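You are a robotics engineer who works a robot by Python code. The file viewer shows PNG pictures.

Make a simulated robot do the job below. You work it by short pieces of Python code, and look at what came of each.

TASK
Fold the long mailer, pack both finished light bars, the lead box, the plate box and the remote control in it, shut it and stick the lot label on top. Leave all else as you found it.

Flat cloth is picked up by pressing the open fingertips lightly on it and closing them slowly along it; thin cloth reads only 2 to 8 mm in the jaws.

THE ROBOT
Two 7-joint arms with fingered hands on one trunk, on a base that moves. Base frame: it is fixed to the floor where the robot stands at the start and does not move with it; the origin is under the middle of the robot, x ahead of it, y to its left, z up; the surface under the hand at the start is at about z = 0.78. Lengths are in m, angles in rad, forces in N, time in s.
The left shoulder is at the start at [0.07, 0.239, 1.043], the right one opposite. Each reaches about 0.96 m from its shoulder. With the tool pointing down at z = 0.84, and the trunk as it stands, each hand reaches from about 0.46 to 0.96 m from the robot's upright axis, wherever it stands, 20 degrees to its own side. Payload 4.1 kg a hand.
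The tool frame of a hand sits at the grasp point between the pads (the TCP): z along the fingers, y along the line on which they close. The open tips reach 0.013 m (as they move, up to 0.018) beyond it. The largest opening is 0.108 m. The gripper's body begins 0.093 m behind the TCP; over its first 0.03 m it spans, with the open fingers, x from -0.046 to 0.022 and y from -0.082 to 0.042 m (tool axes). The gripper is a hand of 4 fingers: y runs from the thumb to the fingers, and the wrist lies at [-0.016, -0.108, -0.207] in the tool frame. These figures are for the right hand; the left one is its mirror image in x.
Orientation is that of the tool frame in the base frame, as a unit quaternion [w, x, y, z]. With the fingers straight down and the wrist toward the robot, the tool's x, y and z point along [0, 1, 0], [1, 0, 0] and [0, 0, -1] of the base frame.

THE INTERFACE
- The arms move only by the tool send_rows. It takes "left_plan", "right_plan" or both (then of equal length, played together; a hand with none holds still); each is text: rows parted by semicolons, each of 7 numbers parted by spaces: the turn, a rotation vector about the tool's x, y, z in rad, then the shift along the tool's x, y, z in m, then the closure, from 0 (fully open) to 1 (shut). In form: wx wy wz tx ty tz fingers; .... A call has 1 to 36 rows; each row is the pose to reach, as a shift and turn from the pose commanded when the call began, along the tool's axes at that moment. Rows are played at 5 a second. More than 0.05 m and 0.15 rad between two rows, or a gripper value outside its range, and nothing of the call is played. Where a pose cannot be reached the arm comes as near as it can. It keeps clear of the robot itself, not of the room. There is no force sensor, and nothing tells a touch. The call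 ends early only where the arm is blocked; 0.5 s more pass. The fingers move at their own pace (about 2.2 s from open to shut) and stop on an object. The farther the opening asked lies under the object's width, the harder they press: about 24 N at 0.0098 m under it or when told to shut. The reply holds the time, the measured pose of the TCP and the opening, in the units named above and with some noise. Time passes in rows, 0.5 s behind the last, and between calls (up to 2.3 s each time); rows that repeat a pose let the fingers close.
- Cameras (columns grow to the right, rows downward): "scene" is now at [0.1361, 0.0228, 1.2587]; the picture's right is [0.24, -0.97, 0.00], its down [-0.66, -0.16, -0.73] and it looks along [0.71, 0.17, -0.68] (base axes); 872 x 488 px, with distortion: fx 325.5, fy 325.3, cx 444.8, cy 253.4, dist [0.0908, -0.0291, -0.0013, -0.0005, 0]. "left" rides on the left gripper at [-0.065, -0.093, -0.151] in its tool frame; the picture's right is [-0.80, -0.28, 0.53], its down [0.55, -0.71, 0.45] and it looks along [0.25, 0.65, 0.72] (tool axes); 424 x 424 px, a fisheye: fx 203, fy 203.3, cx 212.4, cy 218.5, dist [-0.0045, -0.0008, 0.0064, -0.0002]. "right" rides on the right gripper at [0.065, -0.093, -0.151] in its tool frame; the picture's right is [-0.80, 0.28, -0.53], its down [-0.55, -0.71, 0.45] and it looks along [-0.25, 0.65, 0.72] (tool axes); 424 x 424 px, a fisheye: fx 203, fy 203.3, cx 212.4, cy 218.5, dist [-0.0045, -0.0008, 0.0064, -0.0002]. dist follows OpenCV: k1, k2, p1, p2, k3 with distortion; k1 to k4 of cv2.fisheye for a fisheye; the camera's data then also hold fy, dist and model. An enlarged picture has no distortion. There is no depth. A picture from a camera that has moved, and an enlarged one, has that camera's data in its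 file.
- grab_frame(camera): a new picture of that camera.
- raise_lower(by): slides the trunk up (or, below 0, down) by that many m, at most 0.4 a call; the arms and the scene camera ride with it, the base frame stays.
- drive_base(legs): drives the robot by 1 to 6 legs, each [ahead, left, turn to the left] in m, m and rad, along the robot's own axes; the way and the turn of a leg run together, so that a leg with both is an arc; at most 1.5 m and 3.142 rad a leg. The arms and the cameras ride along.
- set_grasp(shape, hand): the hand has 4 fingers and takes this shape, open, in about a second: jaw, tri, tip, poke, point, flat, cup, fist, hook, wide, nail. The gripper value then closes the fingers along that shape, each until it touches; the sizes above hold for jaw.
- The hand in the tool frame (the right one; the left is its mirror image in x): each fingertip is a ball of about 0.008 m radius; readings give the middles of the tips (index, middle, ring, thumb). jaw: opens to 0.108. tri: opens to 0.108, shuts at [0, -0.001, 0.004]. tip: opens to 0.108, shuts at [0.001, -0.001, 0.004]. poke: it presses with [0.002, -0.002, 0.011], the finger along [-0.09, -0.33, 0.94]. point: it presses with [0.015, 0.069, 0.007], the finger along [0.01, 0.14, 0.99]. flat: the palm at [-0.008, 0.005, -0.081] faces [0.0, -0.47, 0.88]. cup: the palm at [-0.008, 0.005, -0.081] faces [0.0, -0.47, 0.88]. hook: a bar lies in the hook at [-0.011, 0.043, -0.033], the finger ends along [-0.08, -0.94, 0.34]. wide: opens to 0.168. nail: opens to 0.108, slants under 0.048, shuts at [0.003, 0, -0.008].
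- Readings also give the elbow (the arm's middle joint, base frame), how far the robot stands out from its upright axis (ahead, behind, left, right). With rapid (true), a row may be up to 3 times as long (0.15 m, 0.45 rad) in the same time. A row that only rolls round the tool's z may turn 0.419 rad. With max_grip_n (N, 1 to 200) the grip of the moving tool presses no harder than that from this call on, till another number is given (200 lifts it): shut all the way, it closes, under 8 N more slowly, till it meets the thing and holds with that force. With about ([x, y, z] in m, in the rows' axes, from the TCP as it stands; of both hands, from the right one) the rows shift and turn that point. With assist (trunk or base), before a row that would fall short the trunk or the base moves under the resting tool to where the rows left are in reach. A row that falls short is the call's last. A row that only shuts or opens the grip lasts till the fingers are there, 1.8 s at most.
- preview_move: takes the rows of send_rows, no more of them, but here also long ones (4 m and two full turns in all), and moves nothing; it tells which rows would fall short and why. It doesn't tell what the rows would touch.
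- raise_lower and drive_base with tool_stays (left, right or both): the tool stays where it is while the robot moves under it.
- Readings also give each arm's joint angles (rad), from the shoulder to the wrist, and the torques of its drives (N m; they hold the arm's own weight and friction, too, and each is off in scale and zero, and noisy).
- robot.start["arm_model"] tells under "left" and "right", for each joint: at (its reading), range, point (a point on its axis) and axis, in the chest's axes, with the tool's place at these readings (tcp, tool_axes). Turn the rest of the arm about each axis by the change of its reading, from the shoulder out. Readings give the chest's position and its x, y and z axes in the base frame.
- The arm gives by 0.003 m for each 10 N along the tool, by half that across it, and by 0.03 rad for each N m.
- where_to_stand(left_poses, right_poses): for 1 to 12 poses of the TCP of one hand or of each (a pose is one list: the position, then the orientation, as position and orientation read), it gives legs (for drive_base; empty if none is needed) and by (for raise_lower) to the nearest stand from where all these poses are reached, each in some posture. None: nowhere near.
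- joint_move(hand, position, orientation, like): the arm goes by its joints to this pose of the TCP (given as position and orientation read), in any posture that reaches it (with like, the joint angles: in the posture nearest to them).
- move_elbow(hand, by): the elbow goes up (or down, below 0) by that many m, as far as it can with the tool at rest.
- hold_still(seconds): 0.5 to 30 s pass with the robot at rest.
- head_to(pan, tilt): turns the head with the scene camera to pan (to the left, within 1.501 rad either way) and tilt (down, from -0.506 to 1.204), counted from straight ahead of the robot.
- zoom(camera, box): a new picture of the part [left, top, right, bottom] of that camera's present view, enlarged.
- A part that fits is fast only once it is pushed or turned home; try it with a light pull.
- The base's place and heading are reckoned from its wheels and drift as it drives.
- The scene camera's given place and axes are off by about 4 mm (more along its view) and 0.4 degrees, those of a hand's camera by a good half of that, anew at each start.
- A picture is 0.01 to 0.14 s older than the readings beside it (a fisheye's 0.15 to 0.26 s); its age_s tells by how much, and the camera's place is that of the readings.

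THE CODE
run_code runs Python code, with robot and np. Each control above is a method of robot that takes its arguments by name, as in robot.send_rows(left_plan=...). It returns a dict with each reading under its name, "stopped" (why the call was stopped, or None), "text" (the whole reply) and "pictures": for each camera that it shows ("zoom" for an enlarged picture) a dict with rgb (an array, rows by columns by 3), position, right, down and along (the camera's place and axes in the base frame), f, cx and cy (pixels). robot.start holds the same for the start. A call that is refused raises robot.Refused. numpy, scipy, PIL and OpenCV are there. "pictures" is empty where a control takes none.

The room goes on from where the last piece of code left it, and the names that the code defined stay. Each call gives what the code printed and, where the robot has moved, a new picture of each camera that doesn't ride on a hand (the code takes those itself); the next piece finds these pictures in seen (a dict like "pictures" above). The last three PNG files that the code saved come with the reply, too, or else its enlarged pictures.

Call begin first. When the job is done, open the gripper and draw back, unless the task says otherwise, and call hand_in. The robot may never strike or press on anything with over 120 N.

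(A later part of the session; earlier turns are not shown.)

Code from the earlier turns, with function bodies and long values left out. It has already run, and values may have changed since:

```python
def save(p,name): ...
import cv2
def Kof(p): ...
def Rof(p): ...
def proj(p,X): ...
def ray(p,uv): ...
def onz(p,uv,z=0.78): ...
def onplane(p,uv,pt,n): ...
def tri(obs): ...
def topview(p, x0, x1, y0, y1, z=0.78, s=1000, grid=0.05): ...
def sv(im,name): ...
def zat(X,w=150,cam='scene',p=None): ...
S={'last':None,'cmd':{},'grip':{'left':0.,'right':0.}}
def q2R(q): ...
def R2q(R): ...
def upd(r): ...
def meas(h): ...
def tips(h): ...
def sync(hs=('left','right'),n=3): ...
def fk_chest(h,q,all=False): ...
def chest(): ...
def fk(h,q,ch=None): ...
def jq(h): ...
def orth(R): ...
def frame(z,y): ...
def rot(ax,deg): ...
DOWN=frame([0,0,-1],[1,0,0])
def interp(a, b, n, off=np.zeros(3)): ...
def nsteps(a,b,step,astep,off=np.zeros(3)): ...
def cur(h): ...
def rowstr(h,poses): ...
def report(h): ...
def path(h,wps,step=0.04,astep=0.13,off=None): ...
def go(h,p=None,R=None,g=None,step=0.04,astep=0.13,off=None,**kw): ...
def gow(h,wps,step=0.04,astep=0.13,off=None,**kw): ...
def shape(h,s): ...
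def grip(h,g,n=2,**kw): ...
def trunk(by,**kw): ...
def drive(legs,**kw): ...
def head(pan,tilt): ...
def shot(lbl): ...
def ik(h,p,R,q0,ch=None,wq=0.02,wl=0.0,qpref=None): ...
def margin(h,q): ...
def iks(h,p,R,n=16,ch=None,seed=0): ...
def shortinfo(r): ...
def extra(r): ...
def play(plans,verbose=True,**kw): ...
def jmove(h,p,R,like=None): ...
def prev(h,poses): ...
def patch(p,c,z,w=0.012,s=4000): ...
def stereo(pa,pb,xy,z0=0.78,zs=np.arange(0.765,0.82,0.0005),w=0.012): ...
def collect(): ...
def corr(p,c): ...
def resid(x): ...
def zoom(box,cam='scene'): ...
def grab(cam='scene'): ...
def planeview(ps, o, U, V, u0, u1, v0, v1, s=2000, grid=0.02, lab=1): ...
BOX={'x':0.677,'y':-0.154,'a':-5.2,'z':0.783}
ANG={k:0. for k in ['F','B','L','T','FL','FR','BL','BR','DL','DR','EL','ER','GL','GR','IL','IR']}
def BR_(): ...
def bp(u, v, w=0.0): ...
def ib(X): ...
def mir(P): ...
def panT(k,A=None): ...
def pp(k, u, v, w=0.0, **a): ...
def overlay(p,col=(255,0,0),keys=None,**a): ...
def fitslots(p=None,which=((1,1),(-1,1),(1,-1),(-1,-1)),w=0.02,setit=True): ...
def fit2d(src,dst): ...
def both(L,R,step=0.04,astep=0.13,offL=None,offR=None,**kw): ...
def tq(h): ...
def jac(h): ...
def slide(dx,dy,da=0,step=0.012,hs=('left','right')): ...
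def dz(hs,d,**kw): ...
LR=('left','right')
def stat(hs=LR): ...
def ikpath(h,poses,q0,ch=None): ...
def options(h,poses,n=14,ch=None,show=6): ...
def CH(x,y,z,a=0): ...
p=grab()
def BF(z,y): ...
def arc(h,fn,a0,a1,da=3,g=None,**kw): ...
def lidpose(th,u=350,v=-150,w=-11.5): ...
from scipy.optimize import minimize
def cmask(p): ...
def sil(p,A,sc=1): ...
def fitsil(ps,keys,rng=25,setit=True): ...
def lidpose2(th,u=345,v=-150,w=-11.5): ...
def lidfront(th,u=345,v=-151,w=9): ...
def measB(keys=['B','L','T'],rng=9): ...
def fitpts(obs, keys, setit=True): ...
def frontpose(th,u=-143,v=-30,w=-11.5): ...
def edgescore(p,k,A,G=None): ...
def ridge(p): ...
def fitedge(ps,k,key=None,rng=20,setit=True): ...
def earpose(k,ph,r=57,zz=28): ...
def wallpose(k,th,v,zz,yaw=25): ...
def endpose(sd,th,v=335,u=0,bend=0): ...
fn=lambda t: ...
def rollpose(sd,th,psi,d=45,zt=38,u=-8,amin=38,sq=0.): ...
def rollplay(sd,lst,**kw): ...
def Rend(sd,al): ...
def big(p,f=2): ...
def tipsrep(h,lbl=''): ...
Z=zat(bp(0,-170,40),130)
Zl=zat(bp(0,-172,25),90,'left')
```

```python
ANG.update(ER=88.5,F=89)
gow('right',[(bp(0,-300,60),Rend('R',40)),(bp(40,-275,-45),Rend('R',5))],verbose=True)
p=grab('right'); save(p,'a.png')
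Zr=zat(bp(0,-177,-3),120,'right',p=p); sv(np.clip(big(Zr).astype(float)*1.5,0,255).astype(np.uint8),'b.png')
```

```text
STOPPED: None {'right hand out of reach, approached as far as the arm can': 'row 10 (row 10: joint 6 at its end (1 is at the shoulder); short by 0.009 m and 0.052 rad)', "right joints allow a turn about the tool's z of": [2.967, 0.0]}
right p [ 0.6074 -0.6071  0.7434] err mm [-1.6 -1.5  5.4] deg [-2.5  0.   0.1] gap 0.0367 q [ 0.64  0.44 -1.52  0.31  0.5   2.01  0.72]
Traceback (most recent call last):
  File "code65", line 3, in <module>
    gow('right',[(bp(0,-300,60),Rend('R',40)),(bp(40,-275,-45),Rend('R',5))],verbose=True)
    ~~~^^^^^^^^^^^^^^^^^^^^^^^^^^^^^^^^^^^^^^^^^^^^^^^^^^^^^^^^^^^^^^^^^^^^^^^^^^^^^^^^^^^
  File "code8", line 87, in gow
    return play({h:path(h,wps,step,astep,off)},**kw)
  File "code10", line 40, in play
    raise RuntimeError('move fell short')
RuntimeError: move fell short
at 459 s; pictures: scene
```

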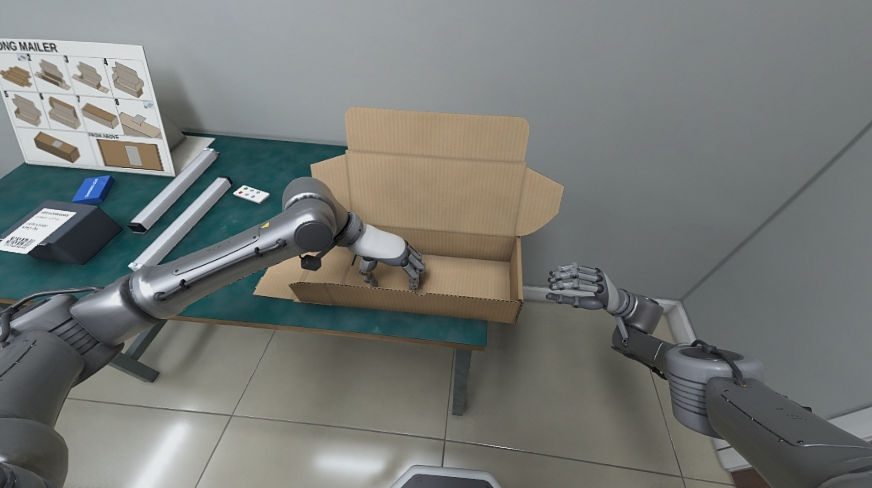

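```python
p=grab('right'); save(p,'a.png')
Zr=zat(bp(0,-177,-3),130,'right',p=p); sv(np.clip(big(Zr).astype(float)*1.6,0,255).astype(np.uint8),'b.png')
```

```text
at 459 s; pictures: a.png, b.png
```

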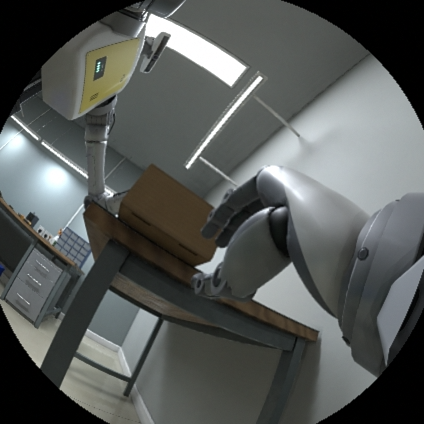

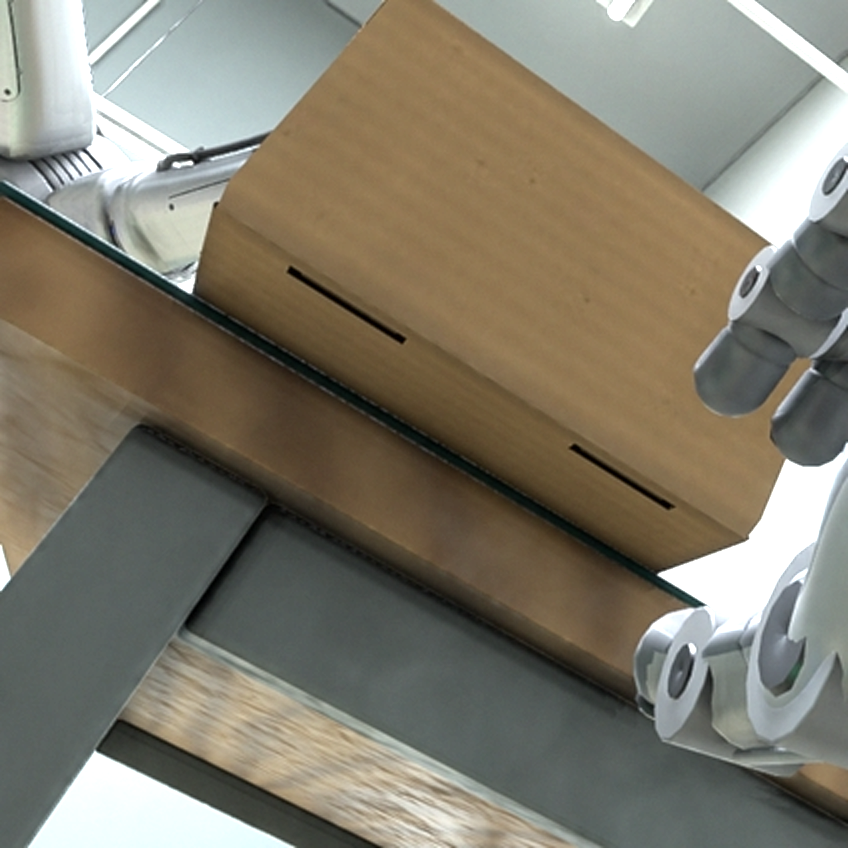

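```python
gow('right',[(bp(0,-310,60),Rend('R',40)),(bp(-60,-380,180),Rend('R',70))],verbose=False)
go('left',S['cmd']['left'][0]+[0,0,0.03],step=0.01,verbose=False)
go('left',S['cmd']['left'][0]+[0,0,0.11],verbose=False)
sync(n=1)
Rw=BR_()@DOWN
gow('left',[(bp(-76.5,70,140),Rw,0.6)])
fitslots(which=((1,1),),setit=False)
Z=zat(bp(0,0,60),520); sv(overlay(Z),'a.png')
print(prev('left',[(bp(-76.5,70,28),Rw,0.6),(bp(-130,80,28),rot('z',18)@Rw,0.6)]))
```

```text
STOPPED: None {'left hand out of reach, approached as far as the arm can': 'row 7 (row 7: joint 4, 6 at its end (1 is at the shoulder); short by 0.003 m and 0.052 rad)', "left joints allow a turn about the tool's z of": [4.189, 0.0]}
left p [ 0.5342 -0.2557  0.9235] err mm [24.1 -0.5  0.5] deg [ -0.8   0.8 -32.4] gap 0.0512 q [ 0.4   0.34 -0.3   2.52  0.61 -2.01  0.32]
Traceback (most recent call last):
  File "code67", line 7, in <module>
    gow('left',[(bp(-76.5,70,140),Rw,0.6)])
    ~~~^^^^^^^^^^^^^^^^^^^^^^^^^^^^^^^^^^^^
  File "code8", line 87, in gow
    return play({h:path(h,wps,step,astep,off)},**kw)
  File "code10", line 40, in play
    raise RuntimeError('move fell short')
RuntimeError: move fell short
at 466 s; pictures: scene
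```

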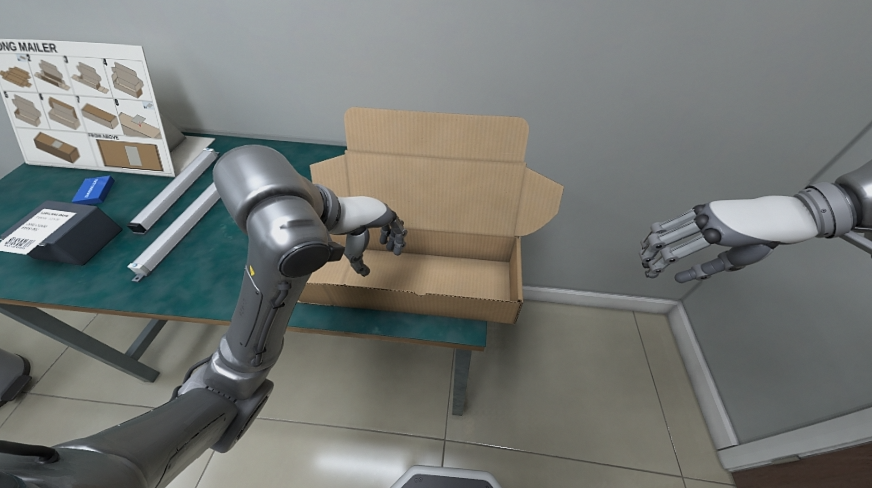

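```python
sync(n=1)
drive([[-0.2,0.0,0]])
trunk(0.05)
head(0.1,0.75)
p=grab()
fitslots(which=((1,1),),setit=False)
Z=zat(bp(0,0,60),420); sv(overlay(Z),'a.png'); save(Z,'b.png')
```

```text
[-0.1406, -0.3984, -0.006]
(1, 1) -0.01 -13.5 -3.7 |
at 472 s; pictures: scene, a.png, b.png
```

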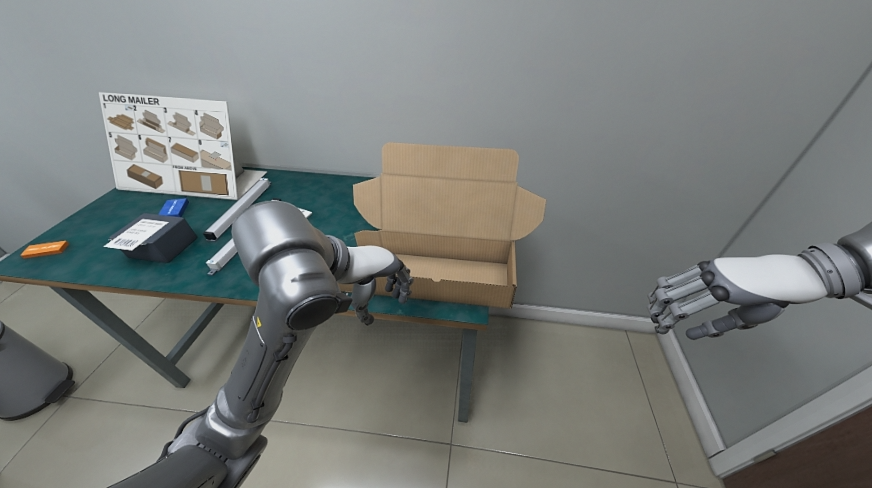

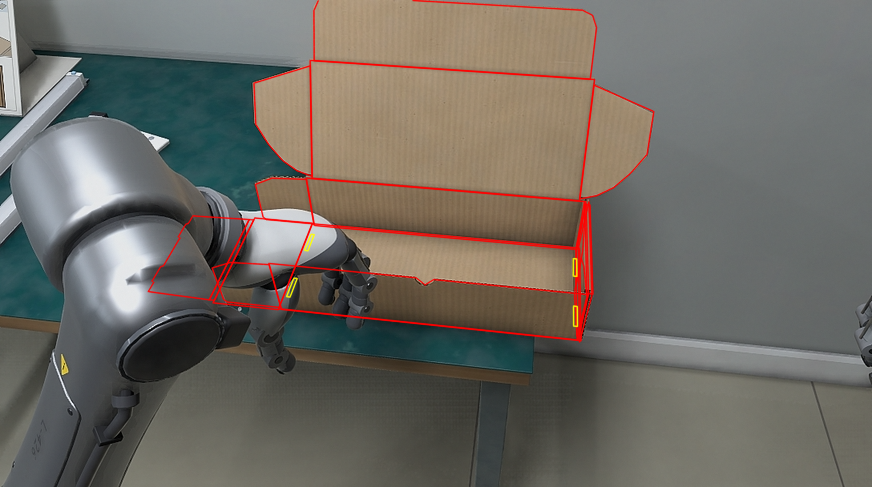

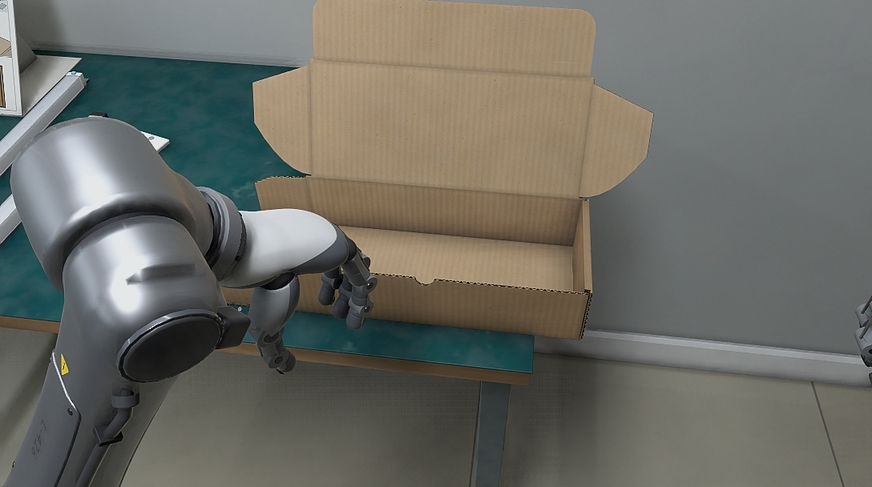

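```python
Rw=BR_()@DOWN
print(prev('left',[(bp(-76.5,60,140),Rw,0.6),(bp(-76.5,60,28),Rw,0.6),(bp(-130,70,28),rot('z',18)@Rw,0.6)]))
gow('left',[(bp(-150,70,170),),(bp(-76.5,60,140),Rw,0.65),(bp(-77,60,28),)],step=0.03)
grip('left',1.0,n=3,max_grip_n=18); tipsrep('left')
slide(-0.018,0.005,8,hs=('left',),step=0.004) if False else None
def slideh(h,dx,dy,da,n=12):
    c=np.array([BOX['x'],BOX['y'],0]); p0,R0,g=cur(h); L=[]
    for i in range(1,n+1):
        Rz=rot('z',da*i/n); L.append((Rz@(p0-c)+c+np.array([dx,dy,0])*i/n,Rz@R0,g))
    play({h:L}); BOX['x']+=dx;BOX['y']+=dy;BOX['a']+=da
slideh('left',-0.033,0.012,16,n=18)
Z=zat(bp(0,0,60),460); sv(overlay(Z),'a.png')
```

```text
every row is in reach
left fingertips at the last pose, as now bent (base frame): [[0.491, -0.253, 0.806], [0.487, -0.234, 0.806], [0.483, -0.218, 0.809], [0.424, -0.259, 0.808]]
{"left joints allow a turn about the tool's z of": [3.84, -1.571]}
left p [ 0.5109 -0.2642  0.8098] err mm [ 1.8  0.9 -1.2] deg [ 0.3  0.2 -0.2] gap 0.0395 q [ 0.46  0.34 -0.59  1.78  0.13 -1.44  0.72]
{"left joints allow a turn about the tool's z of": [3.84, -1.571]}
left p [ 0.5102 -0.2627  0.8114] err mm [1.1 2.4 0.4] deg [ 0.2  0.1 -0. ] gap 0.0 q [ 0.46  0.34 -0.59  1.78  0.13 -1.44  0.72]
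 gap 0.0 [48.2 23.3 71.9 23.7 89.5 29.1 60.9 25.2] [1.1 2.4 0.4]
{"left joints allow a turn about the tool's z of": [4.538, -1.047]}
left p [ 0.4617 -0.277   0.8108] err mm [ 0.3 -1.  -0.2] deg [-0.1  0.1 -0. ] gap 0.0 q [ 0.38  0.22 -0.62  1.86 -0.12 -1.63  0.94]
at 482 s; pictures: scene, a.png
```

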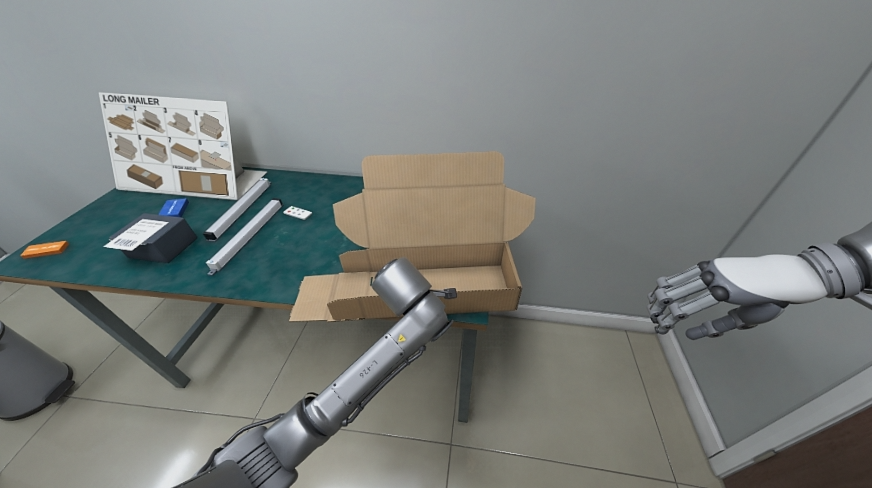

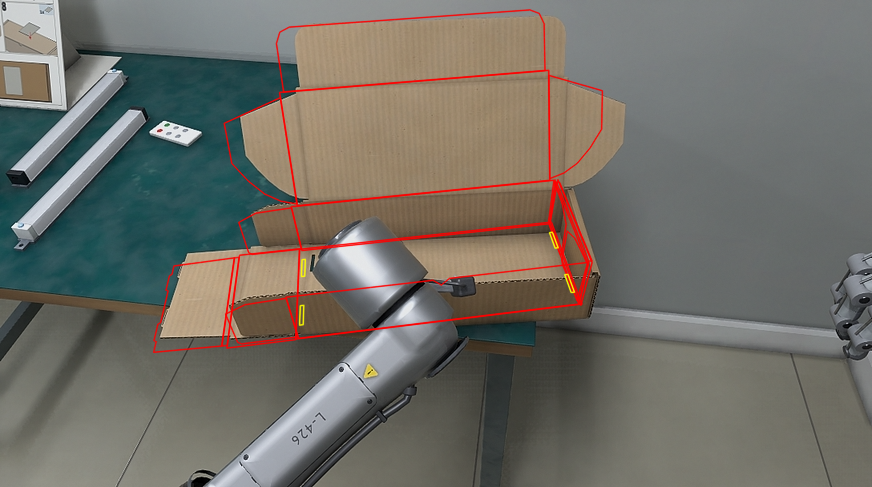

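```python
slideh('left',-0.008,0.008,5,n=8)
grip('left',0.6,n=2,verbose=False)
dz(['left'],0.13,step=0.03)
go('left',[0.36,0.08,1.06],rot('z',-30)@DOWN,verbose=False)
def fitall(ps,keys,step=None,it=400):
    if isinstance(ps,dict): ps=[ps]
    Ms=[cmask(p) for p in ps]; B0_=dict(BOX); A0=dict(ANG)
    def put(x):
        for k,v in zip(keys,x):
            if k in('x','y'): BOX[k]=float(B0_[k]+v/1000)
            elif k=='a': BOX[k]=float(B0_[k]+v/3)
            else: ANG[k]=float(A0[k]+v/2)
    def cost(x): put(x); return sum(float((sil(p,ANG)^M).sum()) for p,M in zip(ps,Ms))
    x=np.zeros(len(keys))
    for st in (8,3):
        s=minimize(cost,x,method='Nelder-Mead',options=dict(initial_simplex=x+np.vstack([np.zeros(len(keys)),st*np.eye(len(keys))]),xatol=0.1,fatol=3,maxfev=it)); x=s.x
    put(x); print({k:round(float(BOX[k] if k in BOX else ANG[k]),4 if k in 'xy' else 1) for k in keys},s.fun)
BOX['a']-=5
Z=zat(bp(0,40,90),440); fitall(Z,['x','y','a','B','L']); fitedge(Z,'F',rng=12); sv(overlay(Z),'a.png')
```

```text
{"left joints allow a turn about the tool's z of": [4.712, -0.873]}
left p [ 0.4495 -0.2753  0.8105] err mm [-0.7  0.5 -0.5] deg [-0.   0.2 -0.4] gap 0.0 q [ 0.36  0.2  -0.62  1.87 -0.18 -1.69  1.  ]
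STOPPED: None {'left hand out of reach, approached as far as the arm can': "row 4 (row 4: the arm would meet the robot's body; short by 0.037 m and 0.087 rad)", "left joints allow a turn about the tool's z of": [0.0, 0.0]}
left p [ 0.4254 -0.1673  0.9775] err mm [  65.4 -247.3  -82.5] deg [ 0.2 -0.  33.6] gap 0.0425 q [ 0.55 -0.19  0.13  2.19 -0.3  -2.01 -0.09]
Traceback (most recent call last):
  File "code70", line 5, in <module>
    go('left',[0.36,0.08,1.06],rot('z',-30)@DOWN,verbose=False)
    ~~^^^^^^^^^^^^^^^^^^^^^^^^^^^^^^^^^^^^^^^^^^^^^^^^^^^^^^^^^
  File "code8", line 85, in go
    return play({h:path(h,[(p,R,g)],step,astep,off)},**kw)
  File "code10", line 40, in play
    raise RuntimeError('move fell short')
RuntimeError: move fell short
at 489 s; pictures: scene
```

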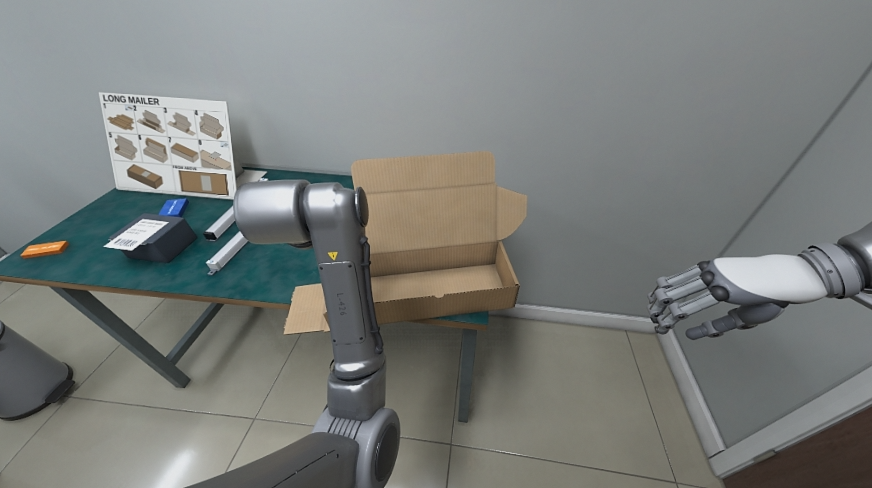

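```python
sync(n=1)
r=upd(robot.move_elbow(hand='left',by=0.12)); print(S['last']['left_elbow'],jq('left'),extra(r))
sync(n=1)
print(prev('left',[(np.array([0.38,0.08,1.04]),rot('z',-30)@DOWN,0.6)]))
```

```text
[0.1485, -0.2496, 0.9113] [ 0.55  -0.19   0.134  2.187 -0.304 -2.014 -0.089] {'left hand out of reach, approached as far as the arm can': 'row 1'}
left hand would fall short: row 1 (row 1: the arm would meet the robot's body; short by 0.259 m and 0.593 rad; another posture of the arm reaches the last pose; with assist the robot looks for a place from which the rows are in reach)
left fingertips at the last pose, as now bent (base frame): [[0.4, 0.058, 1.032], [0.41, 0.075, 1.033], [0.42, 0.09, 1.037], [0.355, 0.098, 1.034]]
at 490 s; pictures: scene
```

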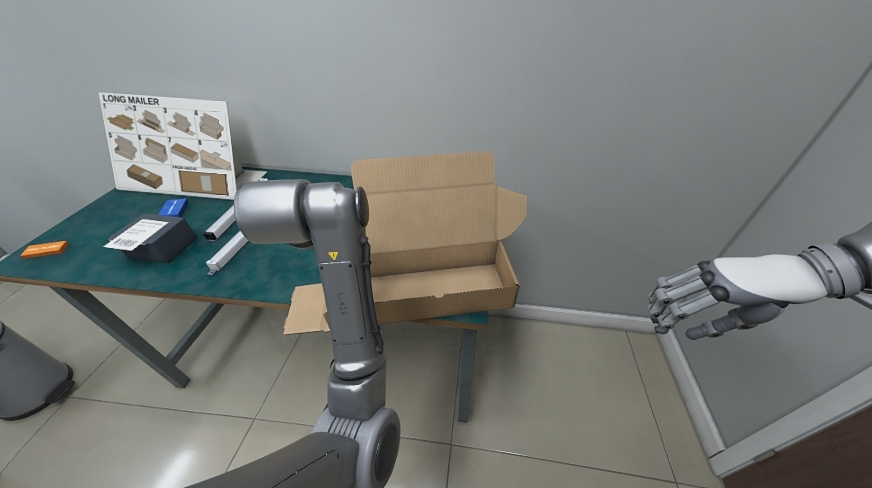

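```python
def jpath(h,p,R,like,n=6):
    q1,ep,ea=ik(h,np.array(p,float),R,np.array(like,float)); q0=jq(h); print('q1',q1,'err',round(ep,4),round(ea,3))
    for s_ in np.linspace(0,1,n):
        P,RR,pts=fk(h,q0+(q1-q0)*s_); print('  tcp',P,'wrist',pts[6],'elbow',pts[3])
    return q1
tp=[0.38,0.08,1.04]; tR=rot('z',-30)@DOWN
q1=jpath('left',tp,tR,[0.4,1.1,-0.4,2.1,1.1,-1.2,0.2])
jmove('left',tp,tR,like=q1)
def fitall(ps,keys,step=None,it=400):
    if isinstance(ps,dict): ps=[ps]
    Ms=[cmask(p) for p in ps]; B0_=dict(BOX); A0=dict(ANG)
    def put(x):
        for k,v in zip(keys,x):
            if k in('x','y'): BOX[k]=float(B0_[k]+v/1000)
            elif k=='a': BOX[k]=float(B0_[k]+v/3)
            else: ANG[k]=float(A0[k]+v/2)
    def cost(x): put(x); return sum(float((sil(p,ANG)^M).sum()) for p,M in zip(ps,Ms))
    x=np.zeros(len(keys))
    for st in (8,3):
        s=minimize(cost,x,method='Nelder-Mead',options=dict(initial_simplex=x+np.vstack([np.zeros(len(keys)),st*np.eye(len(keys))]),xatol=0.1,fatol=3,maxfev=it)); x=s.x
    put(x); print({k:round(float(BOX[k] if k in BOX else ANG[k]),4 if k in 'xy' else 1) for k in keys},s.fun)
BOX['a']-=5
Z=zat(bp(0,40,90),440); fitall(Z,['x','y','a','B','L']); fitedge(Z,'F',rng=12); sv(overlay(Z),'a.png')
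```

```text
q1 [ 0.0735  1.2556  0.2542  2.078   1.4679 -1.355  -0.04  ] err 0.0 0.0
  tcp [ 0.4234 -0.1687  0.9808] wrist [ 0.3467 -0.1579  1.1436] elbow [ 0.1455 -0.2525  0.9112]
  tcp [ 0.4517 -0.0844  0.9657] wrist [ 0.3641 -0.0761  1.123 ] elbow [ 0.1336 -0.1367  0.8931]
  tcp [ 0.456  -0.0128  0.9646] wrist [0.365  0.0003 1.1197] elbow [ 0.1025 -0.024   0.9051]
  tcp [0.441  0.0407 0.9773] wrist [0.3545 0.0639 1.1337] elbow [0.0604 0.0756 0.9486]
  tcp [0.4131 0.0724 1.003 ] wrist [0.3386 0.1091 1.163 ] elbow [0.0171 0.1532 1.0207]
  tcp [0.38 0.08 1.04] wrist [0.3231 0.1316 1.2031] elbow [-0.0185  0.2025  1.1148]
left p [0.3793 0.0802 1.0393] err mm [-0.7  0.2 -0.7] deg [-0.2  0.1  0. ] gap 0.0425 q [ 0.07  1.27  0.26  2.09  1.48 -1.35 -0.02]
{'x': 0.5364, 'y': -0.3195, 'a': 13.0, 'B': 88.4, 'L': -21.1} 7946.0
F 89.5 score 18.2 median 1.8
at 494 s; pictures: scene, a.png
```

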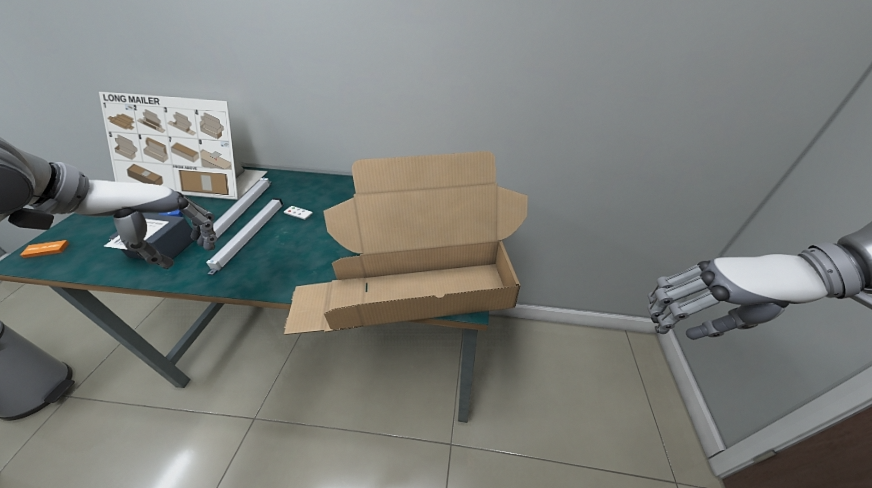

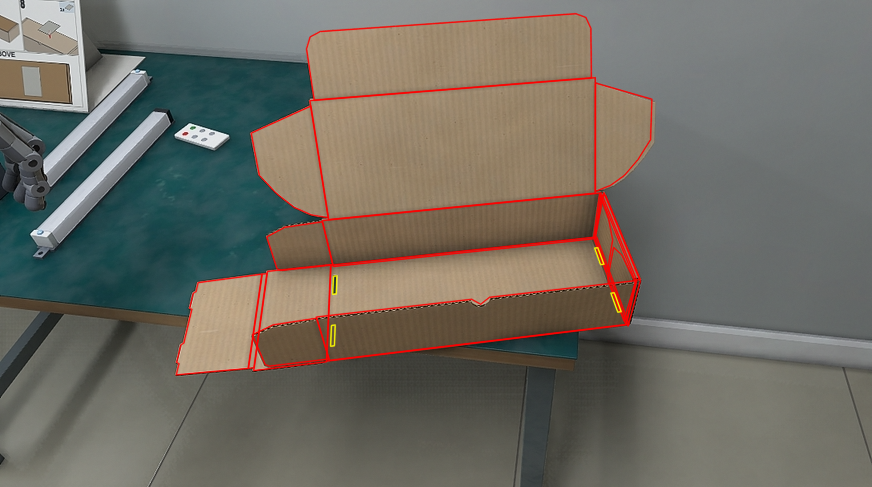

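```python
def driveto(x,y,a_deg):
    X,Y,H=S['last']['robot x, y, heading']; d=rot('z',-np.degrees(H))@np.array([x-X,y-Y,0]); da=np.radians(a_deg)-H
    legs=[]
    if np.hypot(d[0],d[1])>0.004: legs.append([float(d[0]),float(d[1]),0])
    if abs(da)>0.005: legs.append([0,0,float(da)])
    drive(legs)
go('right',S['cmd']['right'][0]+[0,-0.06,0.02],verbose=False)
driveto(0.0,-0.341,10.5)
trunk(1.18-S['last']['chest position'][2])
head(-0.08,0.88)
Z=zat(bp(0,40,90),560); fitall(Z,['x','y','a']); fitslots(which=((1,1),),setit=False); fitedge(Z,'F',rng=12); sv(overlay(Z),'a.png')
Rh=BR_()@rot('z',80)@DOWN
q1=jpath('right',bp(-15,-230,220),Rh,[0.57,1.1,-0.6,2.1,1.32,-1.16,-0.41]); print(jq('right'))
o=options('left',[earpose('BL',t) for t in (-15,20,45,70,90,115,130)],show=2)
o=options('left',[earpose('FL',t) for t in (-15,20,45,70,90,115,130)],show=2)
```

```text
[-0.0002, -0.3429, 0.168]
{'x': 0.5339, 'y': -0.3211, 'a': 12.6} 7347.0
(1, 1) 0.91 0.2 -0.3 | 
F 89.5 score 18.0 median 1.9
q1 [ 0.6478  1.2556 -0.3293  2.0589  1.8954 -1.3939 -0.5937] err 0.0 0.0
  tcp [ 0.5005 -0.6191  1.0017] wrist [ 0.533  -0.7427  1.1288] elbow [ 0.2442 -0.92    1.2518]
  tcp [ 0.6464 -0.5595  1.0925] wrist [ 0.5866 -0.7098  1.1718] elbow [ 0.2685 -0.9145  1.226 ]
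  tcp [ 0.7443 -0.5778  1.1321] wrist [ 0.6244 -0.6978  1.1931] elbow [ 0.2902 -0.9067  1.1995]
  tcp [ 0.7638 -0.5968  1.0894] wrist [ 0.64   -0.684   1.1871] elbow [ 0.3092 -0.8966  1.1725]
  tcp [ 0.6952 -0.5753  1.0246] wrist [ 0.6276 -0.6559  1.1709] elbow [ 0.3255 -0.8846  1.1451]
  tcp [ 0.5696 -0.5488  1.003 ] wrist [ 0.5892 -0.6231  1.166 ] elbow [ 0.3389 -0.8708  1.1175]
[ 0.728  1.751 -1.145  1.819 -0.323  1.084  1.304]
m 0.69 [ 1.1   0.96 -1.47  1.16 -0.71  1.23 -1.89] -> [ 1.14  1.11 -1.64  1.82 -0.99  0.41 -1.08] elbow [0.28 0.19 1.12]
m 0.62 [ 0.92  0.89 -1.09  1.12 -1.    1.39 -1.78] -> [ 0.81  1.04 -1.13  1.78 -1.35  0.72 -0.86] elbow [0.27 0.19 1.07]
m 0.23 [-0.03  0.89 -0.25  2.29 -1.96  1.11 -0.43] -> [ 0.37  0.73 -0.45  1.89 -1.71  1.29 -0.86] elbow [-0.01  0.2   0.93]
m 0.22 [ 0.03  1.02 -0.37  2.29 -1.95  0.97 -0.35] -> [ 0.42  0.82 -0.56  1.89 -1.65  1.18 -0.85] elbow [0.01 0.23 0.97]
at 501 s; pictures: scene, a.png
```

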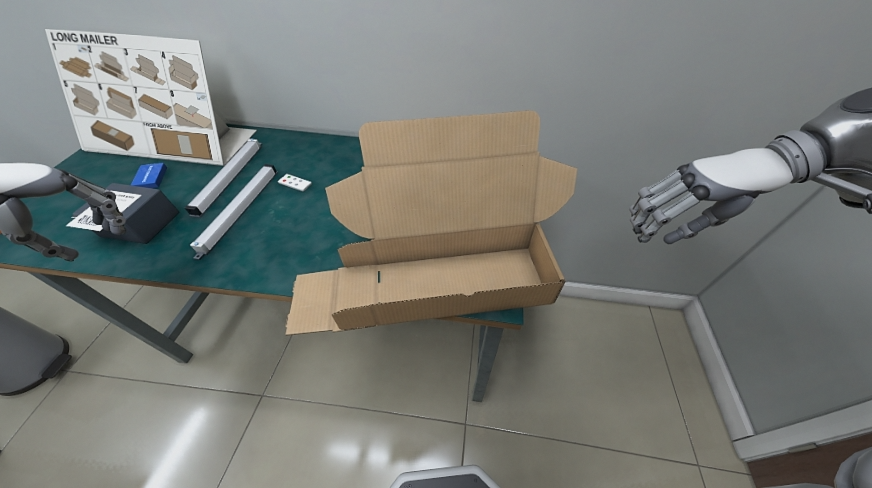

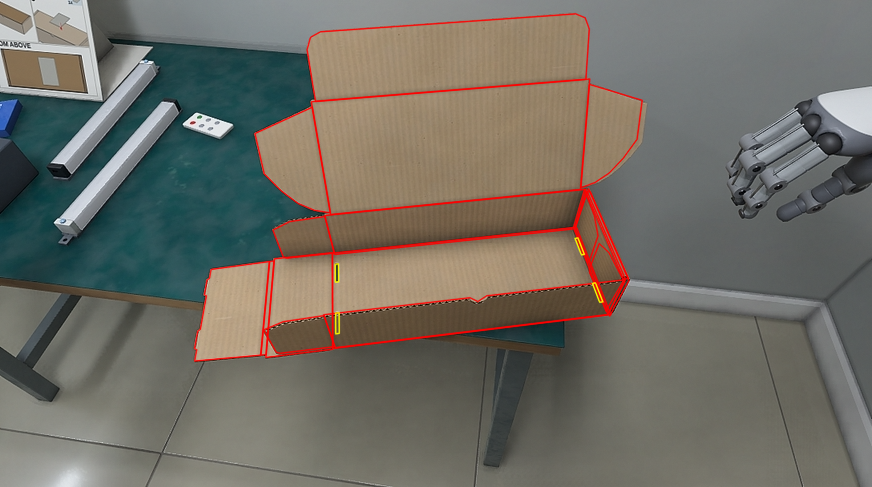

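```python
W=[(bp(-15,-200,190),Rh,0.4),(bp(-15,-50,150),),(bp(-15,-50,25),)]
print(prev('right',path('right',W,step=0.3,astep=1)))
gow('right',W)
T0={h:tq(h) for h in LR}
go('right',bp(-15,-50,5),step=0.005); stat(['right']); print(ib(tips('right')))
shape('left','point')
e0=earpose('BL',-18); Vb=BR_()[:,1]
tp=bp(0,420,220)
print(meas('left')[0],tp)
q1=jpath('left',tp,e0[1],[1.0,1.3,-1.2,1.5,-0.6,1.2,-1.8],n=7)
```

```text
every row is in reach
right fingertips at the last pose, as now bent (base frame): [[0.52, -0.346, 0.802], [0.539, -0.346, 0.803], [0.556, -0.345, 0.807], [0.534, -0.4, 0.804]]
{"right joints allow a turn about the tool's z of": [0.349, -6.283]}
right p [ 0.5308 -0.3742  0.8064] err mm [ 0.6 -1.  -1.6] deg [-0.   0.2 -0. ] gap 0.0632 q [ 1.06  1.04 -1.45  1.71 -1.29  0.64  2.3 ]
{"right joints allow a turn about the tool's z of": [0.175, -6.283]}
right p [ 0.5311 -0.3722  0.7949] err mm [0.9 1.  6.9] deg [ 0.2  0.1 -0. ] gap 0.0646 q [ 1.04  1.02 -1.45  1.69 -1.28  0.63  2.28]
right err [0.9 1.  6.9] tips w [ 0.2 -0.5  3.8  1.3] dtq [-6.8 -0.9 -6.  -2.9 -2.2  0.5 -0.2]
[[-16.8866  -9.1123   8.1766]
 [  3.4338 -12.4936   7.5382]
 [ 20.6783 -13.2197  11.8148]
 [-17.2828 -90.1831   9.3274]]
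[0.4209 0.2234 1.    ] [0.4419 0.0887 1.003 ]
q1 [ 0.9846  1.437  -1.2706  1.3661 -0.7041  1.5147 -1.9876] err 0.0 0.0
  tcp [0.4173 0.2218 1.0023] wrist [0.3514 0.2622 1.1652] elbow [0.0012 0.2742 1.0799]
  tcp [0.5406 0.2829 1.0496] wrist [0.4094 0.2754 1.173 ] elbow [0.0363 0.2783 1.0922]
  tcp [0.6234 0.2977 1.1352] wrist [0.4526 0.2713 1.1862] elbow [0.0671 0.2803 1.1089]
  tcp [0.6593 0.2349 1.2051] wrist [0.4802 0.2493 1.1907] elbow [0.093  0.2808 1.1291]
  tcp [0.6418 0.1271 1.1968] wrist [0.491  0.2233 1.174 ] elbow [0.1136 0.2801 1.1519]
  tcp [0.566  0.0584 1.1041] wrist [0.4835 0.2151 1.138 ] elbow [0.1286 0.2786 1.1764]
  tcp [0.4419 0.0887 1.003 ] wrist [0.4582 0.2389 1.1014] elbow [0.1381 0.2765 1.2019]
at 508 s; pictures: scene
```

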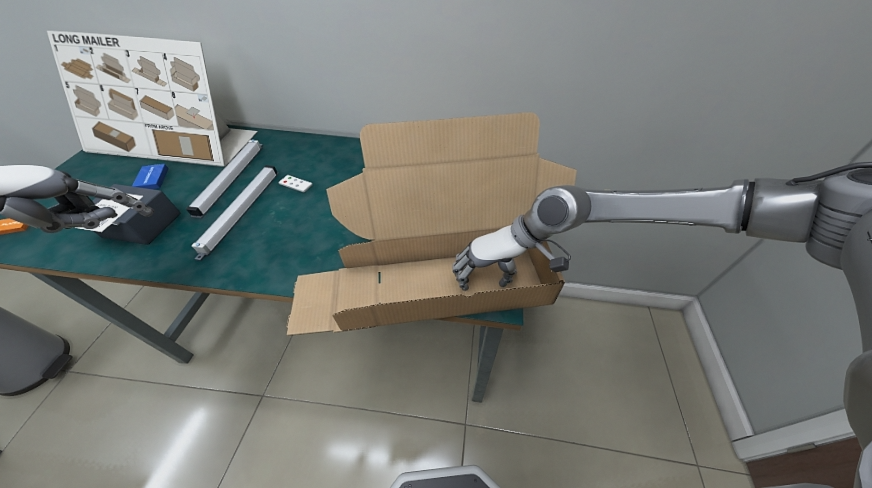

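```python
tp=bp(0,470,230)
q1,_,_=ik('left',tp,e0[1],q1)
jmove('left',tp,e0[1],like=q1)
gow('left',[(e0[0]+0.12*Vb+[0,0,0.08],),(e0[0]+0.05*Vb,),e0],verbose=False)
print(ib(tips('left')))
arc('left',lambda t:earpose('BL',t),-18,134,5)
ANG['BL']=130; Z=zat(bp(20,180,40),260); fitedge(Z,'BL',setit=False); sv(overlay(Z),'a.png')
arc('left',lambda t:earpose('BL',t),134,65,7,verbose=False)
ANG['BL']=88; Z=zat(bp(20,180,40),260); fitedge(Z,'BL'); fitedge(Z,'F',rng=8); sv(overlay(Z),'b.png')
```

```text
left p [0.43   0.1396 1.0134] err mm [-1.   2.1  0.4] deg [-0.2 -0.1 -0.1] gap 0.0001 q [ 0.94  1.47 -1.22  1.27 -0.71  1.61 -2.08]
[[105.7541 229.7346  23.2061]
 [104.0568 285.8934 106.0188]
 [ 92.2413 298.1479 109.9673]
 [112.3853 251.8628  60.4859]]
{"left joints allow a turn about the tool's z of": [0.349, -6.283]}
left p [ 0.5192 -0.1858  0.8792] err mm [-0.2  0.5 -0.2] deg [ 0.   0.  -0.2] gap 0.1041 q [ 1.    1.08 -1.44  1.79 -1.18  0.52 -0.95]
BL 132.5 score 17.6 median 3.3
BL 90.5 score 18.1 median 3.5
F 89.0 score 13.8 median 1.1
at 524 s; pictures: scene, a.png, b.png
```

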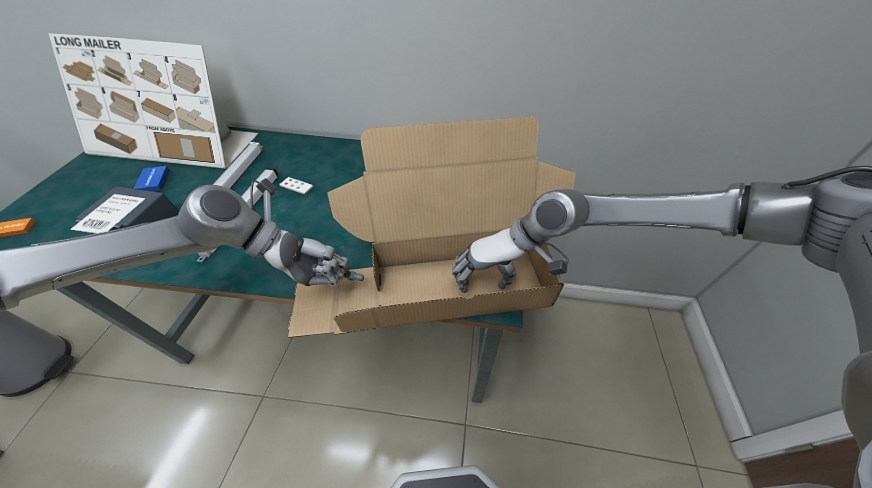

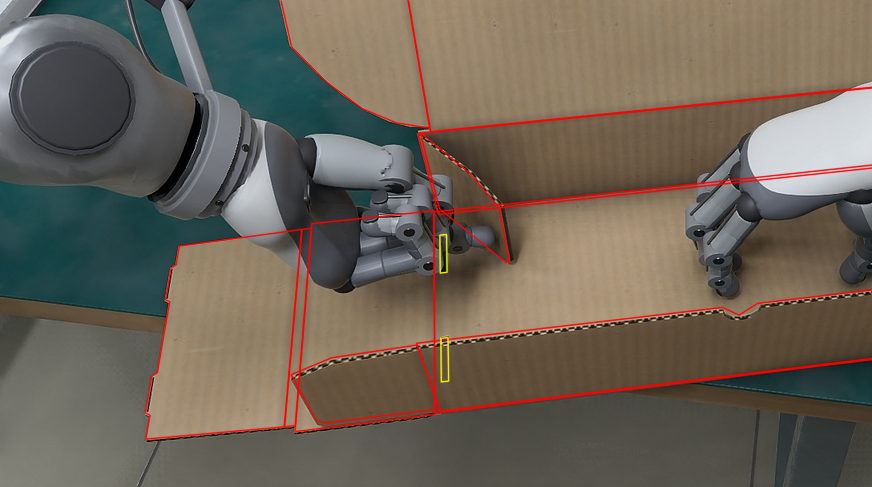

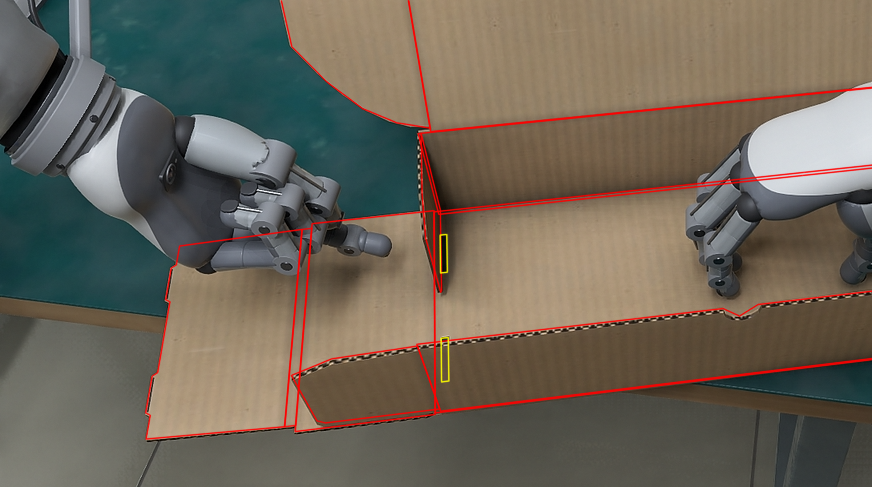

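```python
e0=earpose('FL',-18); c=S['cmd']['left']
wps=[(c[0]+0.04*Vb+[0,0,0.10],),(e0[0]+0.05*Vb+[0,0,0.10],e0[1]),(e0[0]+0.02*Vb,),e0]
t=prev('left',path('left',wps,step=0.2,astep=1)+[(*earpose('FL',t),0) for t in range(-18,135,15)]); print(t)
assert 'every row' in t
gow('left',wps,verbose=False)
arc('left',lambda t:earpose('FL',t),-18,134,5)
ANG['FL']=130; Z=zat(bp(0,180,40),260); fitedge(Z,'FL',setit=False); sv(overlay(Z),'a.png')
arc('left',lambda t:earpose('FL',t),134,65,7,verbose=False)
go('left',S['cmd']['left'][0]+0.12*Vb+[0,0,0.08],verbose=False)
ANG['FL']=88; Z=zat(bp(0,150,40),260); fitedge(Z,'F',rng=8); fitedge(Z,'FL',rng=12); fitedge(Z,'BL',rng=12)
save(Z,'b.png'); sv(overlay(Z),'c.png')
```

```text
every row is in reach
left fingertips at the last pose, as now bent (base frame): [[0.474, -0.183, 0.813], [0.438, -0.14, 0.895], [0.421, -0.138, 0.899], [0.465, -0.161, 0.85]]
{"left joints allow a turn about the tool's z of": [3.84, -6.283]}
left p [ 0.462  -0.1945  0.879 ] err mm [0.9 3.5 0. ] deg [ 0.4  0.2 -0.2] gap 0.1039 q [ 0.99  1.13 -1.46  1.92 -1.23  0.52 -0.95]
FL 131.0 score 15.2 median 4.2
F 85.0 score 15.4 median 1.2
FL 87.5 score 19.0 median 8.1
BL 90.5 score 19.1 median 6.2
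at 538 s; pictures: scene, a.png, b.png, c.png
```

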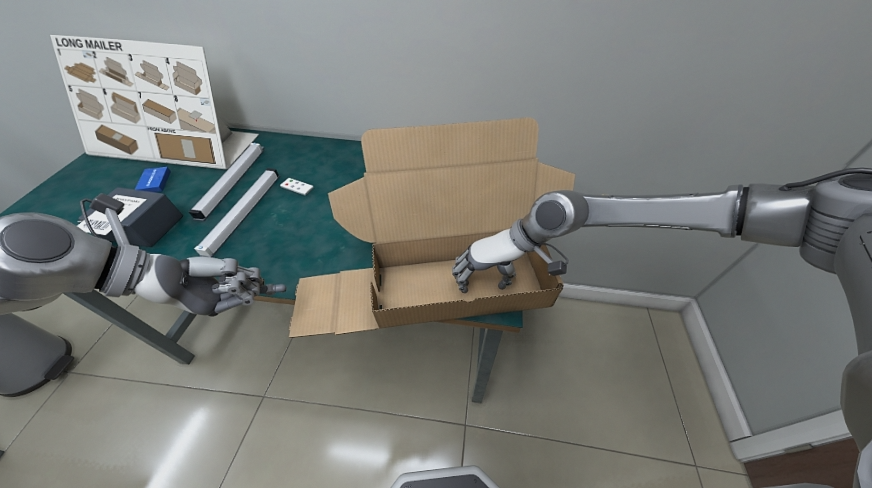

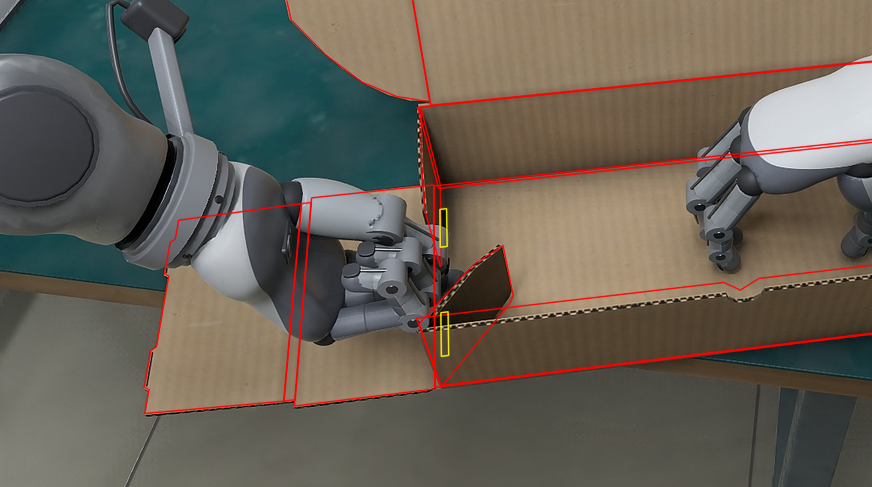

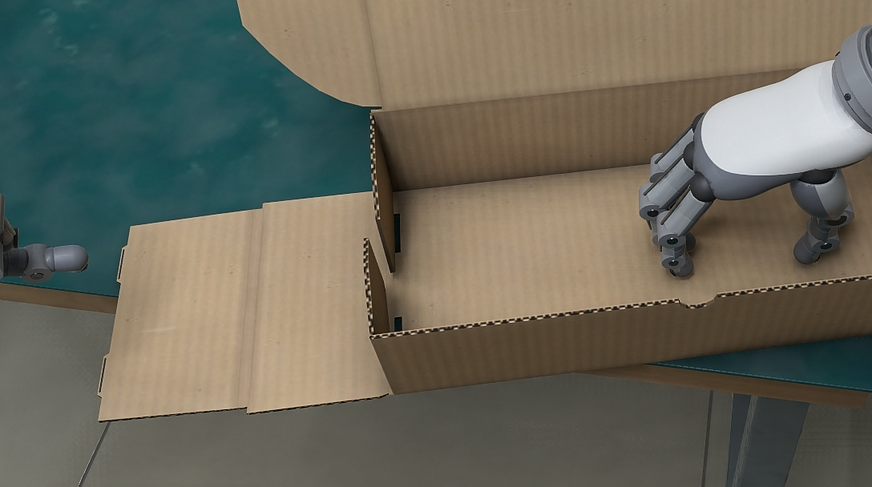

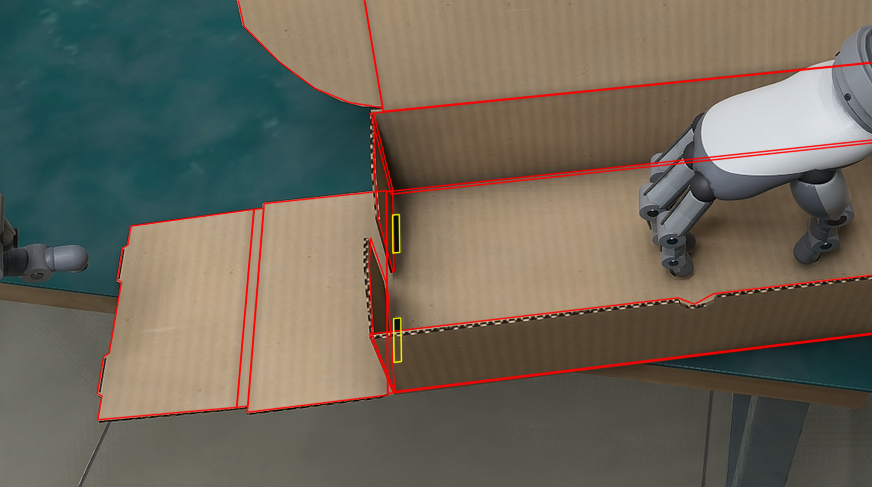

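```python
w0=wallpose('F',72,165,62)
gow('left',[(w0[0]+0.08*Vb+[0,0,0.02],w0[1]),w0],verbose=False)
arc('left',lambda t:wallpose('F',t,165,62),72,93,2,verbose=False)
arc('left',lambda t:wallpose('F',t,165,62),93,74,4,verbose=False)
e0=endpose('L',-6,u=-35)
gow('left',[(w0[0]+0.10*Vb+[0,0,0.02],),(e0[0]+0.07*Vb+[0,0,0.09],e0[1]),(e0[0]+0.06*Vb,),e0],verbose=False)
Z=zat(bp(0,200,40),300); fitedge(Z,'F',rng=8); fitedge(Z,'FL',rng=8); sv(overlay(Z),'a.png')
print(ib(tips('left')))
fn=lambda t:endpose('L',t,v=np.interp(t,[0,40],[336,330]),u=np.interp(t,[10,60],[-35,-10]),bend=np.interp(t,[0,40],[0,12]))
arc('left',fn,-6,89,3)
ANG.update(EL=89,GL=6,IL=6); Z=zat(bp(0,200,70),330); sv(overlay(Z),'b.png'); save(grab('right'),'c.png')
```

```text
F 90.0 score 15.1 median 1.0
FL 87.5 score 19.2 median 11.0
[[-34.9984 331.7307 -24.9188]
 [-61.0072 404.5478  39.7215]
 [-76.915  410.5775  42.9552]
 [-38.948  365.186    4.1584]]
{"left joints allow a turn about the tool's z of": [4.014, -6.283]}
left p [ 0.4692 -0.1483  1.0013] err mm [-0.6  1.1  2.4] deg [-0.2 -0.1 -0.2] gap 0.0 q [ 0.96  1.34 -1.29  2.   -0.82  0.62 -1.26]
at 555 s; pictures: scene, a.png, b.png, c.png
```

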